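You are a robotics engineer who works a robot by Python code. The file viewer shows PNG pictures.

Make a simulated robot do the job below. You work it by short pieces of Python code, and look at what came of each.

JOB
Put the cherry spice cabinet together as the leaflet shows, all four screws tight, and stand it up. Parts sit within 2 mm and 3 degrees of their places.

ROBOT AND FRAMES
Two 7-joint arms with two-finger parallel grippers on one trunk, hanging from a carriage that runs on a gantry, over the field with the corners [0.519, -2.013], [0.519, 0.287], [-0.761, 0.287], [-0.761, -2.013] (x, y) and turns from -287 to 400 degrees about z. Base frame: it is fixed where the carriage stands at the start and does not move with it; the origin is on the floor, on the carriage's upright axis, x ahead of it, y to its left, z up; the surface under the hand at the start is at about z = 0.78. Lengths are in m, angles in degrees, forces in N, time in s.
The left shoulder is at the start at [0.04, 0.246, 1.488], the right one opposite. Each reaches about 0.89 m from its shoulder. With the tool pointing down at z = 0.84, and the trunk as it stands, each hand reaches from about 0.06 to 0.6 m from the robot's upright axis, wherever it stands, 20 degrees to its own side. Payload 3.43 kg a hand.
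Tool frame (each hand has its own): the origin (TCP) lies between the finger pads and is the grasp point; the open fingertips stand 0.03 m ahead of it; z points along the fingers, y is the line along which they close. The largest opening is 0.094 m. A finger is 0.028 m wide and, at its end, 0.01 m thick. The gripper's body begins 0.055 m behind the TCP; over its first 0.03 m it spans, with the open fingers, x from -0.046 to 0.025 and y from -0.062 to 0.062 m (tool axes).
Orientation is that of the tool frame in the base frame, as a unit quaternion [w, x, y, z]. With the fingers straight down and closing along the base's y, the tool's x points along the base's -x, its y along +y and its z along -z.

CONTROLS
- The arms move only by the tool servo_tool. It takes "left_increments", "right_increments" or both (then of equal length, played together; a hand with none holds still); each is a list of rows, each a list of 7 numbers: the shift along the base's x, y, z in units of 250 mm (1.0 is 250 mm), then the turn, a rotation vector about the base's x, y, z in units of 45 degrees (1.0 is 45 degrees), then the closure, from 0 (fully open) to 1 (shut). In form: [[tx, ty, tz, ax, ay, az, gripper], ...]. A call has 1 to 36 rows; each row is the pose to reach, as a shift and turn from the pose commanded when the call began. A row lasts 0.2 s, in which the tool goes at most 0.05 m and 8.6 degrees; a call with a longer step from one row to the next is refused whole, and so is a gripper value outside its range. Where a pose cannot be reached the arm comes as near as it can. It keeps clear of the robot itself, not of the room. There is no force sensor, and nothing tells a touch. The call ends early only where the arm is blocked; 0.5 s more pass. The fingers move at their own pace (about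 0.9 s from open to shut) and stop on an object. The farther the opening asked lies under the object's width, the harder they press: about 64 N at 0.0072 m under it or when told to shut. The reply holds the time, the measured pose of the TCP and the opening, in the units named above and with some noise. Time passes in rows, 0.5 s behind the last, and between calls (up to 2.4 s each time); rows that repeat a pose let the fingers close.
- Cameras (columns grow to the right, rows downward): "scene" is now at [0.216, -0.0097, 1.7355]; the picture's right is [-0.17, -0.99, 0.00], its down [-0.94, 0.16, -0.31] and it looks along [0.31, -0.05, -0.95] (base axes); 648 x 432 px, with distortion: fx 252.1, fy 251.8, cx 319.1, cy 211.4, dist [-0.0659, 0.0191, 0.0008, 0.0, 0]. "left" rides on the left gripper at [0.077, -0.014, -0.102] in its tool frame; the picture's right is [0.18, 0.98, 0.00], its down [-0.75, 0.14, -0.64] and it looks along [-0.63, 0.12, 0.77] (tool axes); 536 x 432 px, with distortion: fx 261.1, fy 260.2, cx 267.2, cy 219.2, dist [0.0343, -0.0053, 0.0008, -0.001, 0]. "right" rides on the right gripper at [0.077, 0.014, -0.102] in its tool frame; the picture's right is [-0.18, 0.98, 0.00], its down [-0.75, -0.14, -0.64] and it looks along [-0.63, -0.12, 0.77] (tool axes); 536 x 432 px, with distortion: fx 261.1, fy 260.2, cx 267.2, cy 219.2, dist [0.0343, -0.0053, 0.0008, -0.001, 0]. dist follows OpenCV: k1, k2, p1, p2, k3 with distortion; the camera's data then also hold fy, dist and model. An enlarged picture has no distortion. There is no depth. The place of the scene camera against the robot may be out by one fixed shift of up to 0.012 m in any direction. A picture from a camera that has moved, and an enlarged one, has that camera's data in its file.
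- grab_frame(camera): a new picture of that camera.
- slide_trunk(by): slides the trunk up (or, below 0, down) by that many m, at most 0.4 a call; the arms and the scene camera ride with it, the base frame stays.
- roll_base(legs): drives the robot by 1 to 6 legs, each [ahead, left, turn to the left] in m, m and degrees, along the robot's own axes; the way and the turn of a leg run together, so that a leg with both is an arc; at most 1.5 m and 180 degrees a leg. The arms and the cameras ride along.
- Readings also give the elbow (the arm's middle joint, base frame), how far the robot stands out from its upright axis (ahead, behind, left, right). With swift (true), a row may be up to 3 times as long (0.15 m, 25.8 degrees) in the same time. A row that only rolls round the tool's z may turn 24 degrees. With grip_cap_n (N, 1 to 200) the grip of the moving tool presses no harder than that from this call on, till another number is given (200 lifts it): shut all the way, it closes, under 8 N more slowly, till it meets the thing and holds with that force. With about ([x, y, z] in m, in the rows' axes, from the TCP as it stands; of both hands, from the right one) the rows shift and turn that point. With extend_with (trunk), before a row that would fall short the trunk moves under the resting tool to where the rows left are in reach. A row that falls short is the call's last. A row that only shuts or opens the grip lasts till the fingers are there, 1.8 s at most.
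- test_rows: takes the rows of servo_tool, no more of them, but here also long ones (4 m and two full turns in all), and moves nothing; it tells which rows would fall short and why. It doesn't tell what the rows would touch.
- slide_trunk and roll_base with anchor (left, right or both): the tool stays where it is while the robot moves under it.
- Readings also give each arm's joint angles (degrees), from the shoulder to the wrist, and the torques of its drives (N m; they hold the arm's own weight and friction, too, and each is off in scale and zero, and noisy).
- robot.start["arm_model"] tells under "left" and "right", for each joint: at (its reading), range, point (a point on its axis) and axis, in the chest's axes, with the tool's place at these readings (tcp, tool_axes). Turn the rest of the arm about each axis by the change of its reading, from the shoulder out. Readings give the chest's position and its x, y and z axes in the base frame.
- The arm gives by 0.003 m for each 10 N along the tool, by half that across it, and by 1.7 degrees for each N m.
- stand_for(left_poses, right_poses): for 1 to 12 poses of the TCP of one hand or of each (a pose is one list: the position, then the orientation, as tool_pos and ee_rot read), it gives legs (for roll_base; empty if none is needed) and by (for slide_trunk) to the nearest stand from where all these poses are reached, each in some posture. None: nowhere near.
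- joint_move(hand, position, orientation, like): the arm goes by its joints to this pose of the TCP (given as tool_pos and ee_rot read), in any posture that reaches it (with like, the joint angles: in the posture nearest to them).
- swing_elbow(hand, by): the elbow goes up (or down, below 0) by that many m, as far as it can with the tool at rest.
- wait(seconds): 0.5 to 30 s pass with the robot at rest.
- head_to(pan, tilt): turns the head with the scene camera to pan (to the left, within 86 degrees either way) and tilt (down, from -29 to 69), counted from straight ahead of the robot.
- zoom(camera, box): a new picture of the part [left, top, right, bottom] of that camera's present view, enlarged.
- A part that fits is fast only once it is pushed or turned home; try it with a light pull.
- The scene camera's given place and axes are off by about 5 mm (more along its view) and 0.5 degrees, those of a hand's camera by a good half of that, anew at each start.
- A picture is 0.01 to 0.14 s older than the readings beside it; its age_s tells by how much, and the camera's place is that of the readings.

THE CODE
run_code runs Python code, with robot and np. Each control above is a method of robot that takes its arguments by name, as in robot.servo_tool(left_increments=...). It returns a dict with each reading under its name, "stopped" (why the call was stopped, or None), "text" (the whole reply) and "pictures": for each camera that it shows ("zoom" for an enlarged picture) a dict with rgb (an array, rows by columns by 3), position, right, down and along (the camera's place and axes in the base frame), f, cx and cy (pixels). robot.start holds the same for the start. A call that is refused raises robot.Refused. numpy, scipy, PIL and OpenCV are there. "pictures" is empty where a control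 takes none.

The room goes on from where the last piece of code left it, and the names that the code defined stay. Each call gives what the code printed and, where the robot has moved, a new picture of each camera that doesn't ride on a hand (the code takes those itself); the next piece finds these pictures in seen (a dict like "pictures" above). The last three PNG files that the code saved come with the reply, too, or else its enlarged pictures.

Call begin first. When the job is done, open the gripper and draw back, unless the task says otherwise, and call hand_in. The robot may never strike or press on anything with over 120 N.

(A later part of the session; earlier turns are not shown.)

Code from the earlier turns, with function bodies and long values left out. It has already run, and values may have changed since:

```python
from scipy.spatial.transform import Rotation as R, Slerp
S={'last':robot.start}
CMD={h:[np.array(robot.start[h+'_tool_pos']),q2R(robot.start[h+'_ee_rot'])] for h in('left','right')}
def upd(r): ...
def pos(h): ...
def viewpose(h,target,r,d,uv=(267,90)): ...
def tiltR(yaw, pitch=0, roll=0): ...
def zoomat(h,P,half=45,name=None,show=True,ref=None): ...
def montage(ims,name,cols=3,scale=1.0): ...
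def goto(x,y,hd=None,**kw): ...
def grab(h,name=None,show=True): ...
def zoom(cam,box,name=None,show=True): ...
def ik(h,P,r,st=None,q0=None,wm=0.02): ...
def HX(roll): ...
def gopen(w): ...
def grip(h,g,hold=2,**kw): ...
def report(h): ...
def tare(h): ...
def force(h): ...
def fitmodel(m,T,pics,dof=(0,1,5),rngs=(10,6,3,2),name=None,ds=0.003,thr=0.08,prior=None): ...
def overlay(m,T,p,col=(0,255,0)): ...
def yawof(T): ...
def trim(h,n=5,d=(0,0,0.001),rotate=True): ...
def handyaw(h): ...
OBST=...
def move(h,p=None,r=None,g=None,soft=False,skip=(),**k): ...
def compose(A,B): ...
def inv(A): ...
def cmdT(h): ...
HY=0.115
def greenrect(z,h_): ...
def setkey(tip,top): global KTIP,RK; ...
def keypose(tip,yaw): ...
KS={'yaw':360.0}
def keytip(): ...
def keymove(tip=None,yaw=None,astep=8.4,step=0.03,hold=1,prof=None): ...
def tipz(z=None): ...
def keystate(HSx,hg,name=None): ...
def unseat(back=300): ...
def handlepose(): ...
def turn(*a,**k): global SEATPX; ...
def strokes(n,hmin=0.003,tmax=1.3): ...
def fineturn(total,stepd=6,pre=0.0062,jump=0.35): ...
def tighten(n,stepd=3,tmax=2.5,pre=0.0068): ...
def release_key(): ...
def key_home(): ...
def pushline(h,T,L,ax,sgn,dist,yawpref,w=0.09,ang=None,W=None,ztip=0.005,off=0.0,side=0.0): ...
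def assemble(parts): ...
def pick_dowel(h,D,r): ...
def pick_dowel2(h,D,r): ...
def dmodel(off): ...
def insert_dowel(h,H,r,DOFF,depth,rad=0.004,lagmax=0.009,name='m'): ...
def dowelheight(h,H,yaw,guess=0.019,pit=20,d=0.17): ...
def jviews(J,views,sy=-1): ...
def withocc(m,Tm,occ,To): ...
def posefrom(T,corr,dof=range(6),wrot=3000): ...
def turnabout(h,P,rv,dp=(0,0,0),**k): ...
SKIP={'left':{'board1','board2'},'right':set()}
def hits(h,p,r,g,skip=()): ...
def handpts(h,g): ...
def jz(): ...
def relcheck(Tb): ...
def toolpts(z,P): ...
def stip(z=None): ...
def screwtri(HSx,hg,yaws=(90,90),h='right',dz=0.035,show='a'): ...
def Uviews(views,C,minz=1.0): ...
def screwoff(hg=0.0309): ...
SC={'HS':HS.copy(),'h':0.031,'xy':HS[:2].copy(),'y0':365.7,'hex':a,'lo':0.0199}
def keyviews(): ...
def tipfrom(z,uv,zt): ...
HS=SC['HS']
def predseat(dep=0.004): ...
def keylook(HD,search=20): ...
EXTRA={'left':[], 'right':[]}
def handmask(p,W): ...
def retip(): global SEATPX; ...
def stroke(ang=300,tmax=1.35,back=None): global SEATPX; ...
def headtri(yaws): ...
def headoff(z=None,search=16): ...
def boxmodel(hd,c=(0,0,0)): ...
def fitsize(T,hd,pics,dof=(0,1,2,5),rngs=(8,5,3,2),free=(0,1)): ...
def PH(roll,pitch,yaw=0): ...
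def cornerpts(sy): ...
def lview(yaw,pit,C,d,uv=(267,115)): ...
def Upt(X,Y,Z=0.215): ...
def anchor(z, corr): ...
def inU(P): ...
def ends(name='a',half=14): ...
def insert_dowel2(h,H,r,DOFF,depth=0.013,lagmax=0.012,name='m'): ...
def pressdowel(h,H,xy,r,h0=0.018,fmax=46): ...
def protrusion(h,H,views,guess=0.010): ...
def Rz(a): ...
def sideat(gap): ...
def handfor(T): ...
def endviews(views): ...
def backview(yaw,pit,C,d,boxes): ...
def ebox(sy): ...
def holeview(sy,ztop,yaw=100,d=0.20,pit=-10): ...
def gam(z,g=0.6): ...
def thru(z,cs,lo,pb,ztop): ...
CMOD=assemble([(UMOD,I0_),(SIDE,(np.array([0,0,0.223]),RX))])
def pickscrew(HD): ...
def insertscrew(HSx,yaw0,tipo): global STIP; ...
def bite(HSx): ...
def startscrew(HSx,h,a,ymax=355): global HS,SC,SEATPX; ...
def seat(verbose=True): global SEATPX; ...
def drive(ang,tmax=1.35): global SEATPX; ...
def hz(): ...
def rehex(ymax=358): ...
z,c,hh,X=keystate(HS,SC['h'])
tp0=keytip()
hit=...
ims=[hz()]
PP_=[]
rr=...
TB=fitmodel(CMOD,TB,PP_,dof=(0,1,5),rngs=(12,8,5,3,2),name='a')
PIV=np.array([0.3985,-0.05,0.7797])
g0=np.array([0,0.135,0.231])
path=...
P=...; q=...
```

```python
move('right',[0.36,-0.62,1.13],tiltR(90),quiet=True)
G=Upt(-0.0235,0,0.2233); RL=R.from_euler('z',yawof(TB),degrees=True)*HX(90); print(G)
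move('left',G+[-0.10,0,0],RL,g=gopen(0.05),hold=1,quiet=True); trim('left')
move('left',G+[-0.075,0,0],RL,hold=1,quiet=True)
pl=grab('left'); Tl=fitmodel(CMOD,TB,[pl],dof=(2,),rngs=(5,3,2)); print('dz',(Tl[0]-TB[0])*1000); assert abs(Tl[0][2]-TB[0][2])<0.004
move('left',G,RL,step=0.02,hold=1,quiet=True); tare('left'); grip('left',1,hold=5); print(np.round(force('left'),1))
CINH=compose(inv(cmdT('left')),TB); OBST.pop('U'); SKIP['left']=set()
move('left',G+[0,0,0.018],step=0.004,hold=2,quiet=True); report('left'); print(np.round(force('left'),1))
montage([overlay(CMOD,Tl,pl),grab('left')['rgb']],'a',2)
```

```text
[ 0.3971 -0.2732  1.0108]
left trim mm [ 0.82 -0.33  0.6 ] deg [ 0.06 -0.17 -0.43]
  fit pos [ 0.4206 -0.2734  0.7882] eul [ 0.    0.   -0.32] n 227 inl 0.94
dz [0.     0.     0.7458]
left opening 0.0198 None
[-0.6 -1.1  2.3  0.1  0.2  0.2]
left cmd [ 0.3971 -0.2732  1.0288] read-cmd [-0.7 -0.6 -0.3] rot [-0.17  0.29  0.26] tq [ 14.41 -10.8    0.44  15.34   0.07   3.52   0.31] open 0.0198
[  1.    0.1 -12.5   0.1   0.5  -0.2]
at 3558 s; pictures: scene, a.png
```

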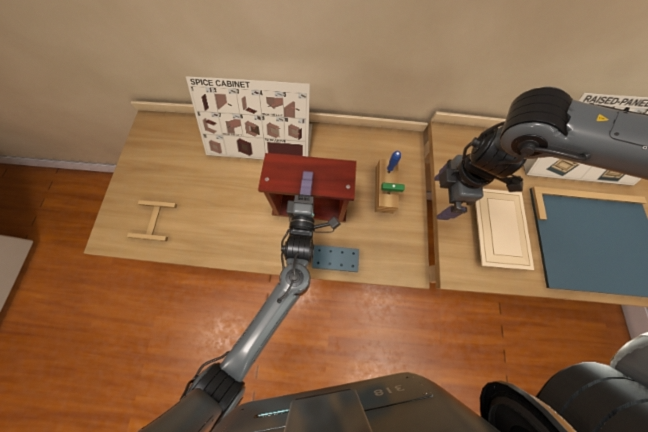

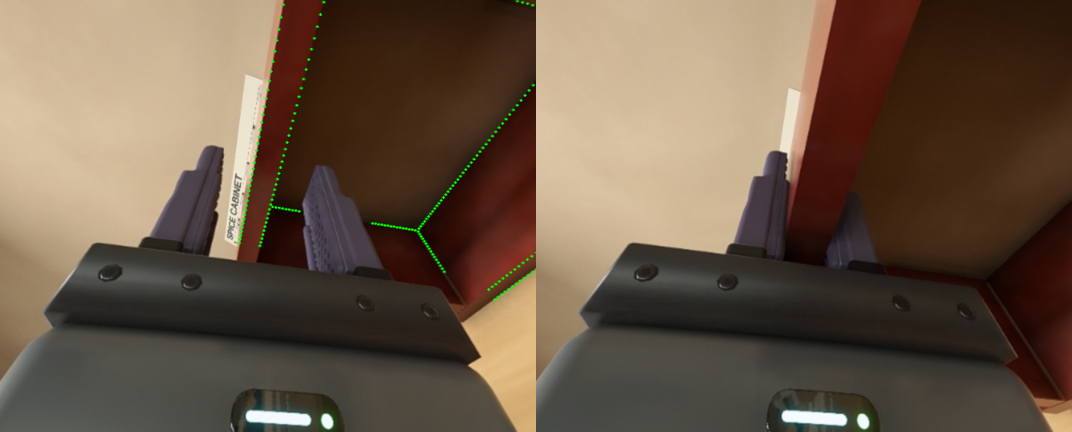

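```python
move('left',[0.3985,0.075,1.029],HX(90),step=0.015,hold=2,quiet=True); report('left')
move('left',[0.3985,0.075,1.016],step=0.005,hold=1,quiet=True); tare('left')
for i in range(6):
    move('left',CMD['left'][0]-[0,0,0.0015],hold=1,quiet=True); f=force('left'); print(CMD['left'][0][2],pos('left')[2],np.round(f,1))
    if f[2]>7: break
PIV=np.array([0.3985,0.075-0.135,0.7800]); g0=np.array([0,0.135,0.2308])
def arc(a0,a1,da=2.5,dz=0.0):
    p0,r0=CMD['left']; n=int(np.ceil(abs(a1-a0)/da)); rows=[]
    for i in range(1,n+1):
        a=a0+(a1-a0)*i/n; p=PIV+[0,0,dz]+R.from_euler('x',a,degrees=True).apply(g0); r=HX(90+a)
        rows.append([*((p-p0)/0.25),*(np.degrees((r*r0.inv()).as_rotvec())/45),1.0])
    return rows,p,r
rows,p,r=arc(0,90); print(robot.test_rows(left_increments=[[float(x) for x in rw] for rw in rows])['text'][:600])
```

```text
left cmd [0.3985 0.075  1.029 ] read-cmd [-1.9 -1.6 -0.7] rot [-0.23  0.11  0.11] tq [19.06  8.39 10.87 13.52  2.97  2.9   0.46] open 0.0198
1.0145 1.0144 [-1.7  0.5 -0.5 -0.1 -0.1 -0.1]
1.013 1.0128 [-3.5  0.2  1.7  0.2  0.3  0.1]
1.0114999999999998 1.0117 [-4.2  0.6  2.5  0.3  0.2 -0.1]
1.0099999999999998 1.0117 [-1.7  1.3  6.3  0.3  0.6 -0.3]
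1.0084999999999997 1.0116 [-5.1 -0.1 11.2  0.2  0.2  0.1]
every row is in reach
at 3568 s; pictures: scene
```

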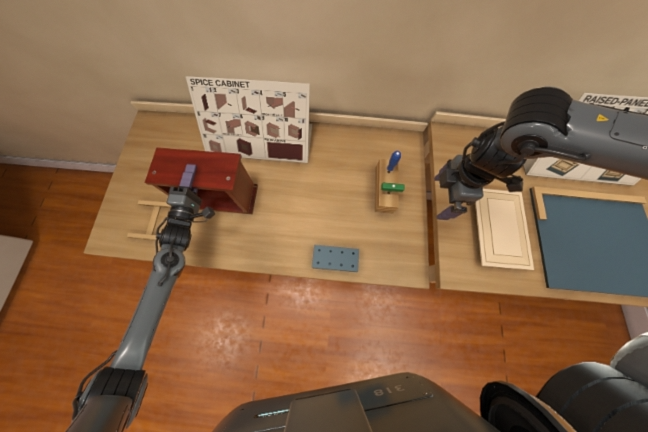

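```python
a0=0
for a1 in (15,30,45,60,75,86):
    rows,p,r=arc(a0,a1,2.0); res=upd(robot.servo_tool(left_increments=rows+[rows[-1]])); CMD['left']=[p,r]; a0=a1
    report('left')
    if res['stopped'] or 'short' in res['text'] or S['last']['left_opening']>0.0215: print(res['text']); break
pl=grab('left','a')
```

```text
left cmd [0.3985 0.0107 1.0379] read-cmd [0.  0.  1.6] rot [-0.23 -0.08  0.16] tq [18.56  5.68 10.07 13.47  2.98  3.14  0.01] open 0.0198
left cmd [ 0.3985 -0.0585  1.0474] read-cmd [-0.6 -0.6 -0.3] rot [-0.45  0.08  0.14] tq [17.06  3.26  9.3  13.22  2.29  2.95 -0.51] open 0.0198
left cmd [ 0.3985 -0.1277  1.0387] read-cmd [-1.9  0.8  1. ] rot [-0.15 -0.18 -0.01] tq [16.12 -1.02  6.38 12.52  1.41  2.74 -0.22] open 0.0198
left cmd [ 0.3985 -0.1924  1.0123] read-cmd [-0.4  0.7  2.6] rot [-0.18 -0.15  0.38] tq [13.97 -2.61  5.52 10.51  1.29  1.97 -0.2 ] open 0.0198
left cmd [ 0.3985 -0.248   0.9701] read-cmd [-0.6 -0.5 -0.4] rot [ 0.46 -0.25 -0.05] tq [13.09 -5.73  4.83  8.66  1.69  1.61  0.08] open 0.0198
left cmd [ 0.3985 -0.2808  0.9308] read-cmd [-1.4  1.2  1.6] rot [ 0.11 -0.25 -0.15] tq [14.4  -9.24  3.17  9.62  1.94  1.99 -0.04] open 0.0198
at 3582 s; pictures: scene, a.png
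```

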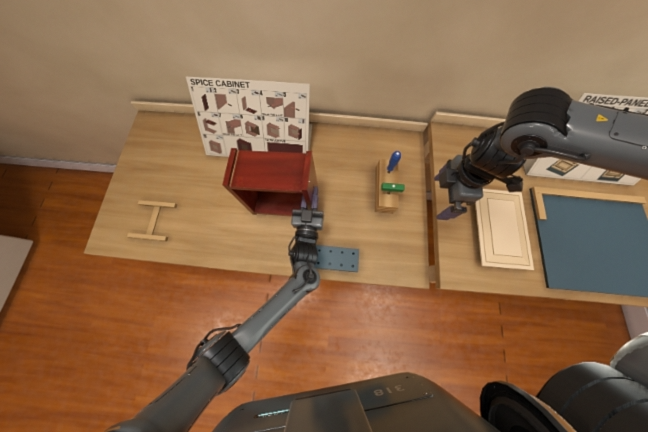

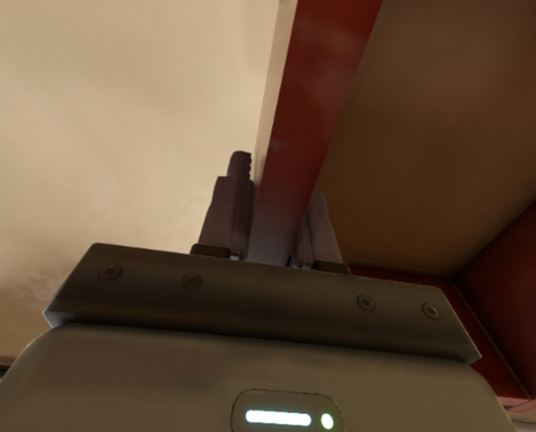

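```python
rows,p,r=arc(86,89,0.75); res=upd(robot.servo_tool(left_increments=rows+[rows[-1]])); CMD['left']=[p,r]; tare('left')
rows,p,r=arc(89,90,0.34); res=upd(robot.servo_tool(left_increments=rows+[rows[-1]])); CMD['left']=[p,r]; report('left'); f=force('left'); print(np.round(f,1))
for i in range(3):
    if f[2]>5: break
    move('left',CMD['left'][0]-[0,0,0.001],hold=1,quiet=True); f=force('left'); print(CMD['left'][0][2],pos('left')[2],np.round(f,1))
grip('left',gopen(0.055),hold=5)
move('left',CMD['left'][0]+[-0.02,0,0.03],step=0.01,quiet=True)
move('left',CMD['left'][0]+[-0.10,0,0.01],step=0.02,quiet=True)
move('left',[0.17,-0.18,0.99],quiet=True)
```

```text
left cmd [ 0.3985 -0.2908  0.915 ] read-cmd [-0.7  1.1  0.7] rot [ 0.24 -0.32 -0.08] tq [13.18 -7.8   0.95  8.36  1.24  1.52 -0.03] open 0.0198
[-1.2  1.2  2.4 -0.2 -0.   0.3]
0.914 0.9157 [-1.7  2.   5.4 -0.1 -0.4  0.4]
left opening 0.0551 None
at 3592 s; pictures: scene
```

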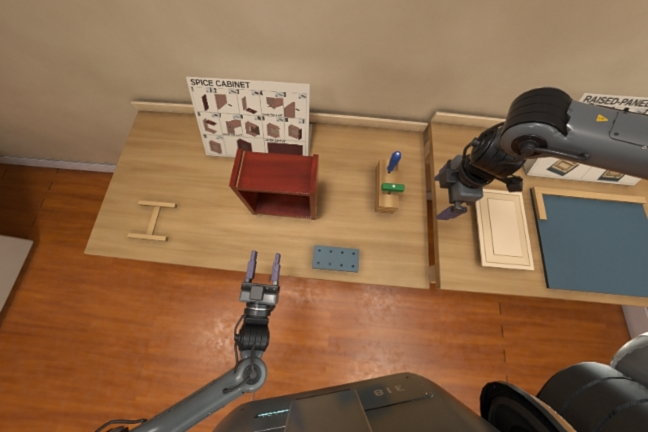

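```python
TS=(np.array([0.422,-0.068,0.9145]),R.from_euler('x',90,degrees=True).as_matrix())
OBST['C']=((0.355,-0.305,0.78),(0.49,-0.055,1.055))
move('left',[0.15,-0.15,0.97],HX(270),g=0,quiet=True); move('left',[0.14,-0.16,0.90],PH(0,-4),hold=1,quiet=True)
pf=grab('left')
move('left',[0.20,0.08,0.93],PH(0,-5,-40),quiet=True); move('left',[0.27,0.12,0.92],PH(0,0,-50),hold=1,quiet=True); pL=grab('left')
def Cp(X,Y,Z): return TS[0]+TS[1]@np.array([X,Y,Z])
zL=[zoomat('left',Cp(-0.025,s*HY,-0.008),12) for s in(1,-1)]
rr=tiltR(80,35); P=viewpose('right',np.array([0.42,-0.30,0.93]),rr,0.36,(267,105)); print(P)
move('right',P,rr,hold=1,quiet=True); pR=grab('right')
zR=[zoomat('right',Cp(-0.025,s*HY,0.231),12) for s in(1,-1)]
TS=fitmodel(CMOD,TS,[pf,pL,pR],dof=range(6),rngs=(8,5,3,2))
montage([overlay(CMOD,TS,p) for p in(pf,pL,pR)]+[pf['rgb'],pL['rgb'],pR['rgb']],'a',3)
montage([z['rgb'] for z in zL+zR],'b',4,0.7)
```

```text
!!! STOPPED None ['left hand out of reach, approached as far as the arm can: row 3 (row 3: the arm is stretched; short by 0.007 m and 1.0 degrees)']
left at [0.2614 0.1168 0.9234] err mm [-8.6 -3.2  3.4] ang 0.8 open 0.0939
Traceback (most recent call last):
  File "code293", line 5, in <module>
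    move('left',[0.20,0.08,0.93],PH(0,-5,-40),quiet=True); move('left',[0.27,0.12,0.92],PH(0,0,-50),hold=1,quiet=True); pL=grab('left')
                                                           ~~~~^^^^^^^^^^^^^^^^^^^^^^^^^^^^^^^^^^^^^^^^^^^^^^^^^^^^^^^
  File "code56", line 24, in move
    if not res['ok'] and not soft: raise Short(h)
                                   ^^^^^^^^^^^^^^
Short: left
at 3601 s; pictures: scene
```

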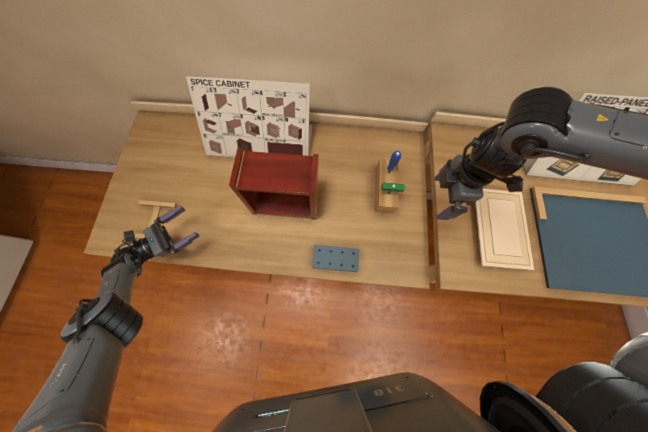

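```python
pL=grab('left')
def Cp(X,Y,Z): return TS[0]+TS[1]@np.array([X,Y,Z])
zL=[zoomat('left',Cp(-0.025,s*HY,-0.008),12) for s in(1,-1)]
rr=tiltR(80,35); P=viewpose('right',np.array([0.42,-0.30,0.93]),rr,0.36,(267,105)); print(P)
move('right',P,rr,hold=1,quiet=True); pR=grab('right')
zR=[zoomat('right',Cp(-0.025,s*HY,0.231),12) for s in(1,-1)]
TS=fitmodel(CMOD,TS,[pf,pL,pR],dof=range(6),rngs=(8,5,3,2))
montage([overlay(CMOD,TS,p) for p in(pf,pL,pR)]+[pf['rgb'],pL['rgb'],pR['rgb']],'a',3)
montage([z['rgb'] for z in zL+zR],'b',4,0.7)
```

```text
[ 0.3886 -0.4549  1.1183]
  fit pos [ 0.421  -0.0647  0.9142] eul [89.43 -0.54  0.29] n 1700 inl 0.62
at 3603 s; pictures: scene, a.png, b.png
```

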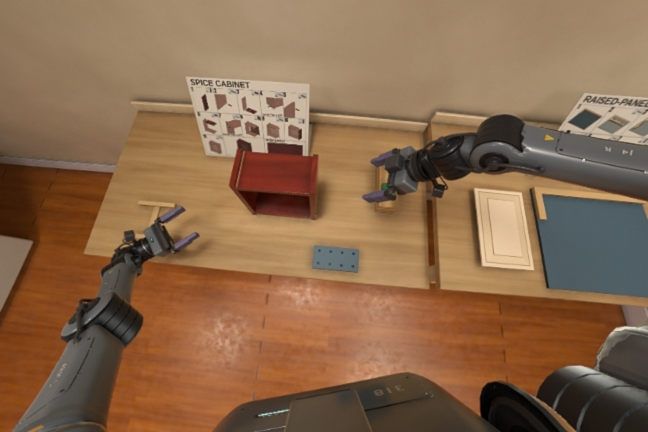

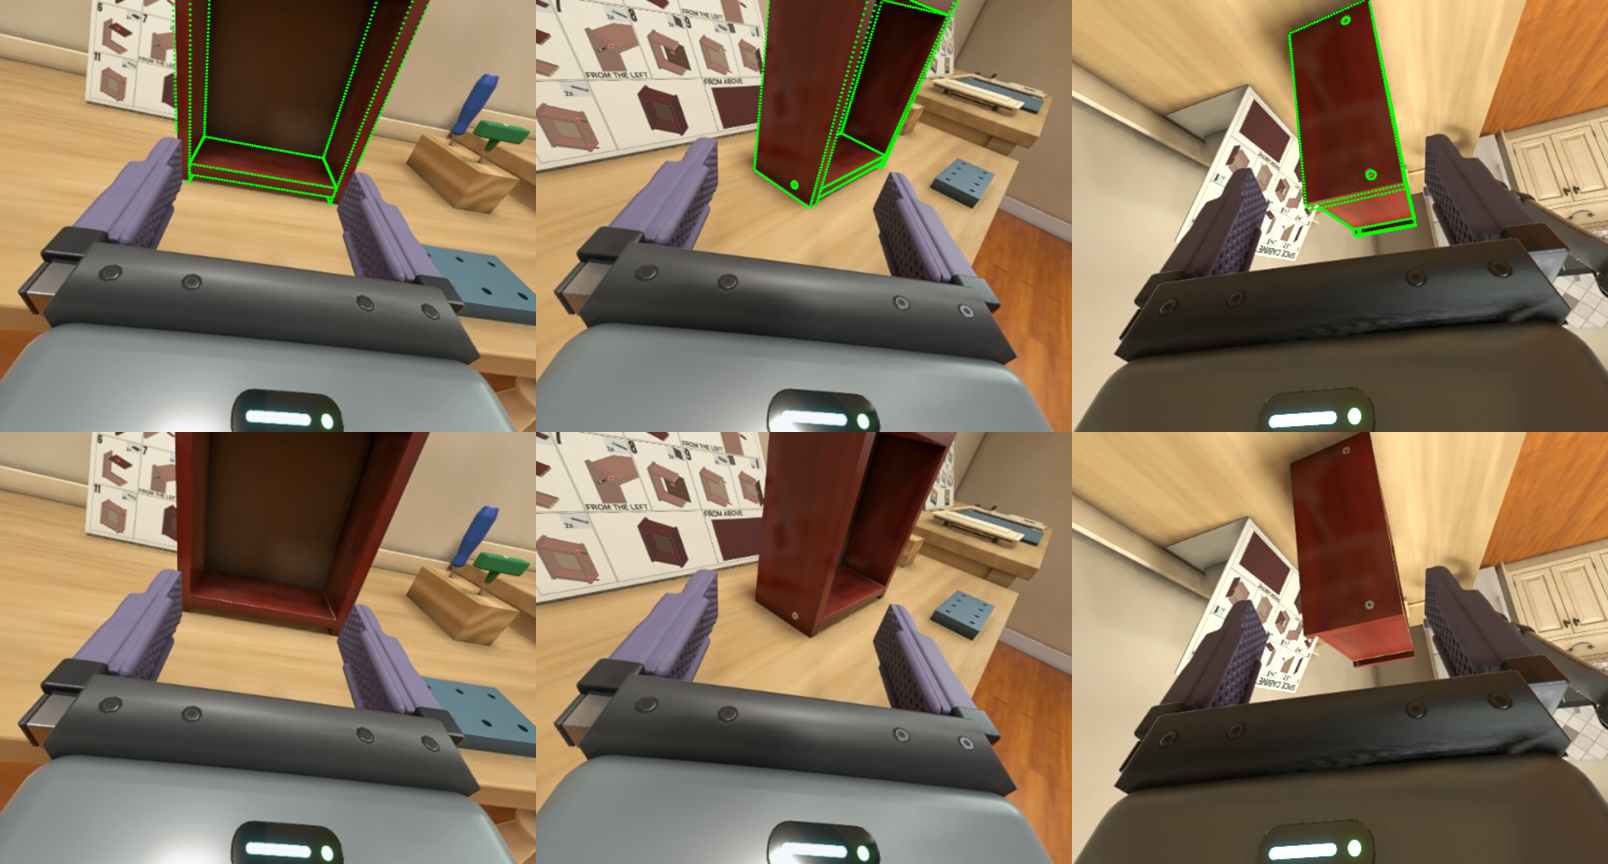

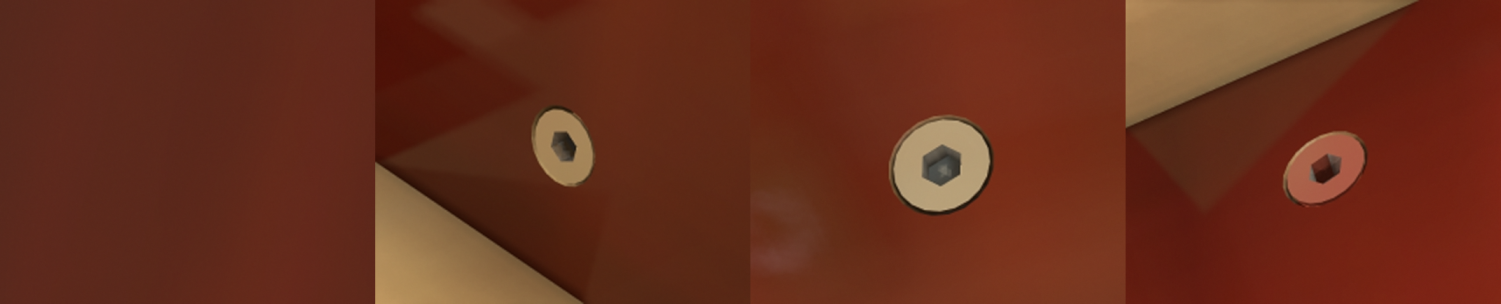

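```python
move('left',[0.25,0.10,1.0],PH(0,-12,-48),hold=1,quiet=True)
ims=[zoomat('left',Cp(-0.025,HY,-0.008),12)['rgb']]
move('left',[0.15,-0.05,0.97],PH(0,-10,-15),quiet=True); move('left',[0.12,-0.16,0.91],PH(0,-18),hold=1,quiet=True)
pf=grab('left'); ims.append(pf['rgb'])
for Y in(HY,):
    for Z in(0.008,0.215): ims.append(gam(zoomat('left',Cp(-0.06,Y,Z),14),0.75))
move('left',[0.12,-0.16,0.87],PH(0,3),hold=1,quiet=True)
for Z in(0.008,0.215): ims.append(gam(zoomat('left',Cp(-0.06,-HY,Z),14),0.75))
montage(ims,'a',3)
move('left',[0.08,-0.05,0.98],PH(0,0),g=0,quiet=True)
move('right',[0.28,-0.60,1.14],tiltR(70),g=0,quiet=True)
r_=upd(robot.wait(seconds=2.0)); print(r_['left_opening'],r_['right_opening'],pos('left'),pos('right'))
z=zoom('scene',[90,60,470,313],'b')
```

```text
0.0939 0.0941 [ 0.0801 -0.0515  0.9794] [ 0.2821 -0.6022  1.1413]
at 3614 s; pictures: scene, a.png, b.png
```

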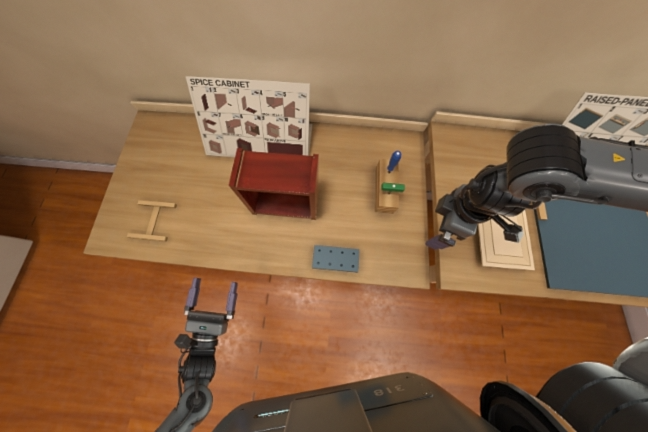

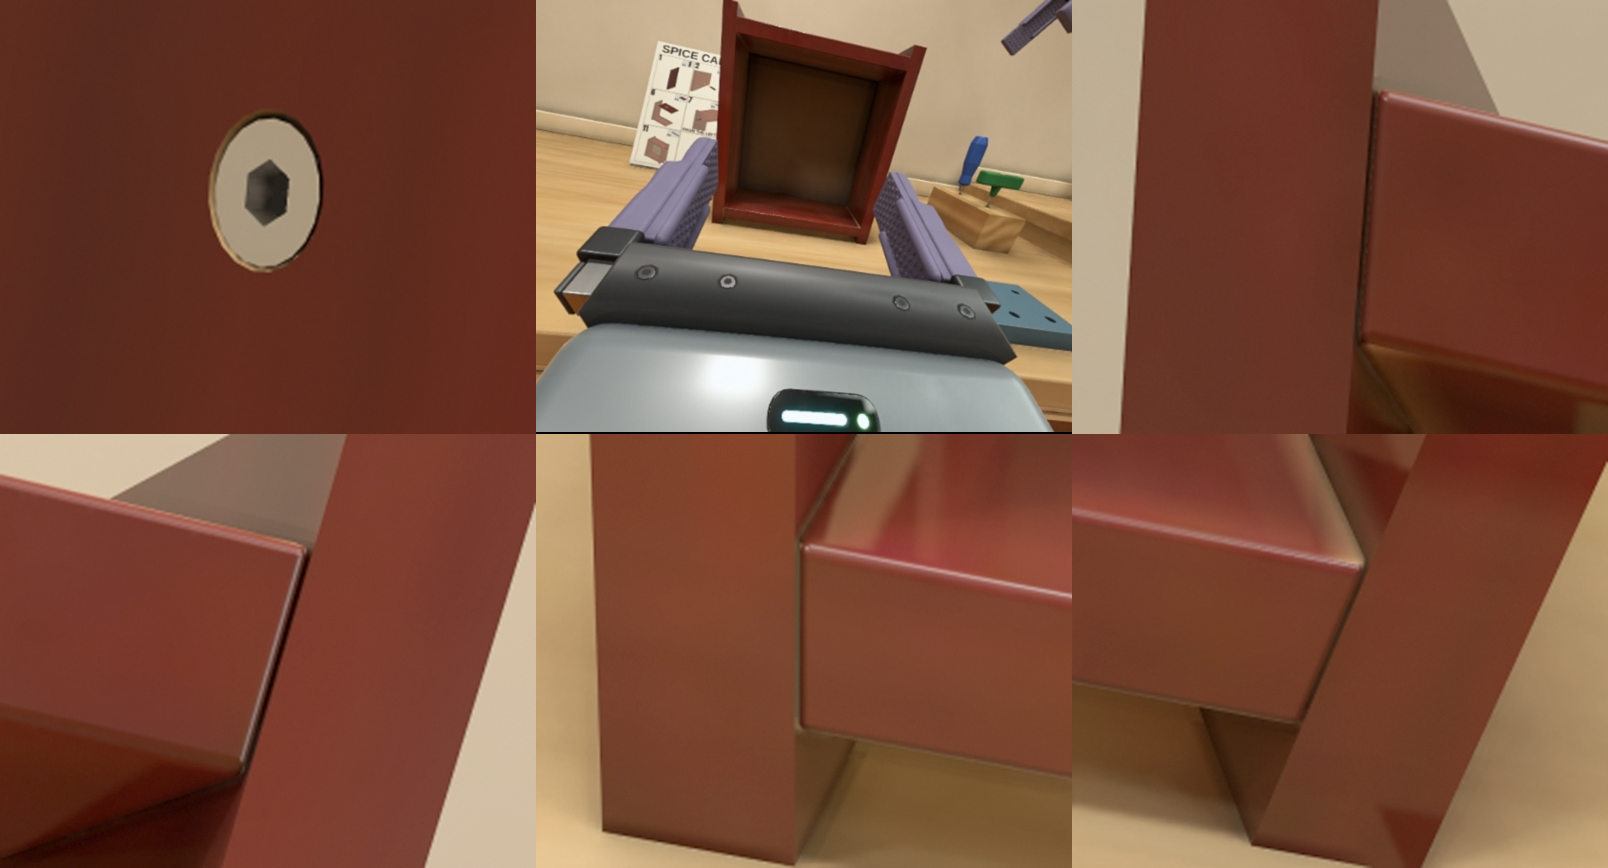

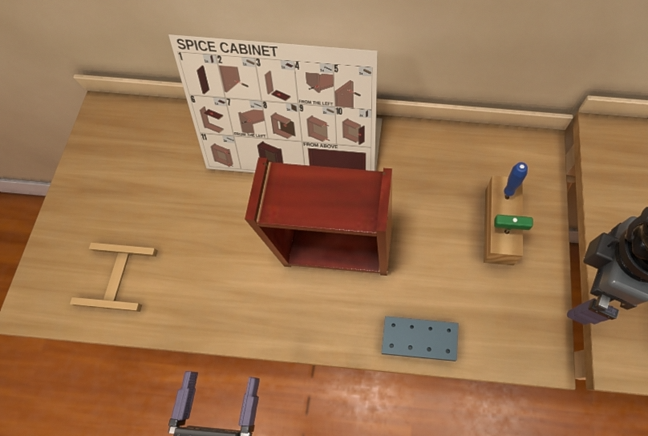

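```python
r = robot.grab_frame(camera="scene")
from PIL import Image
Image.fromarray(r["pictures"]["scene"]["rgb"]).save("final_scene.png")
print(r["text"][:1500])
```

```text
taken
at 3614 s; pictures: final_scene.png
```

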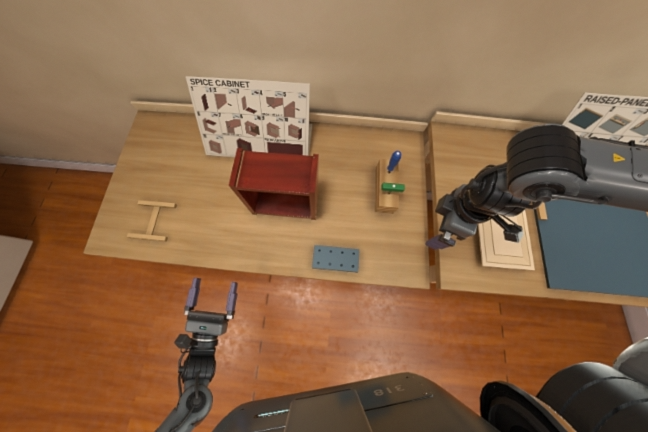

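Request:
hand_in()

```text
Handed in.
```

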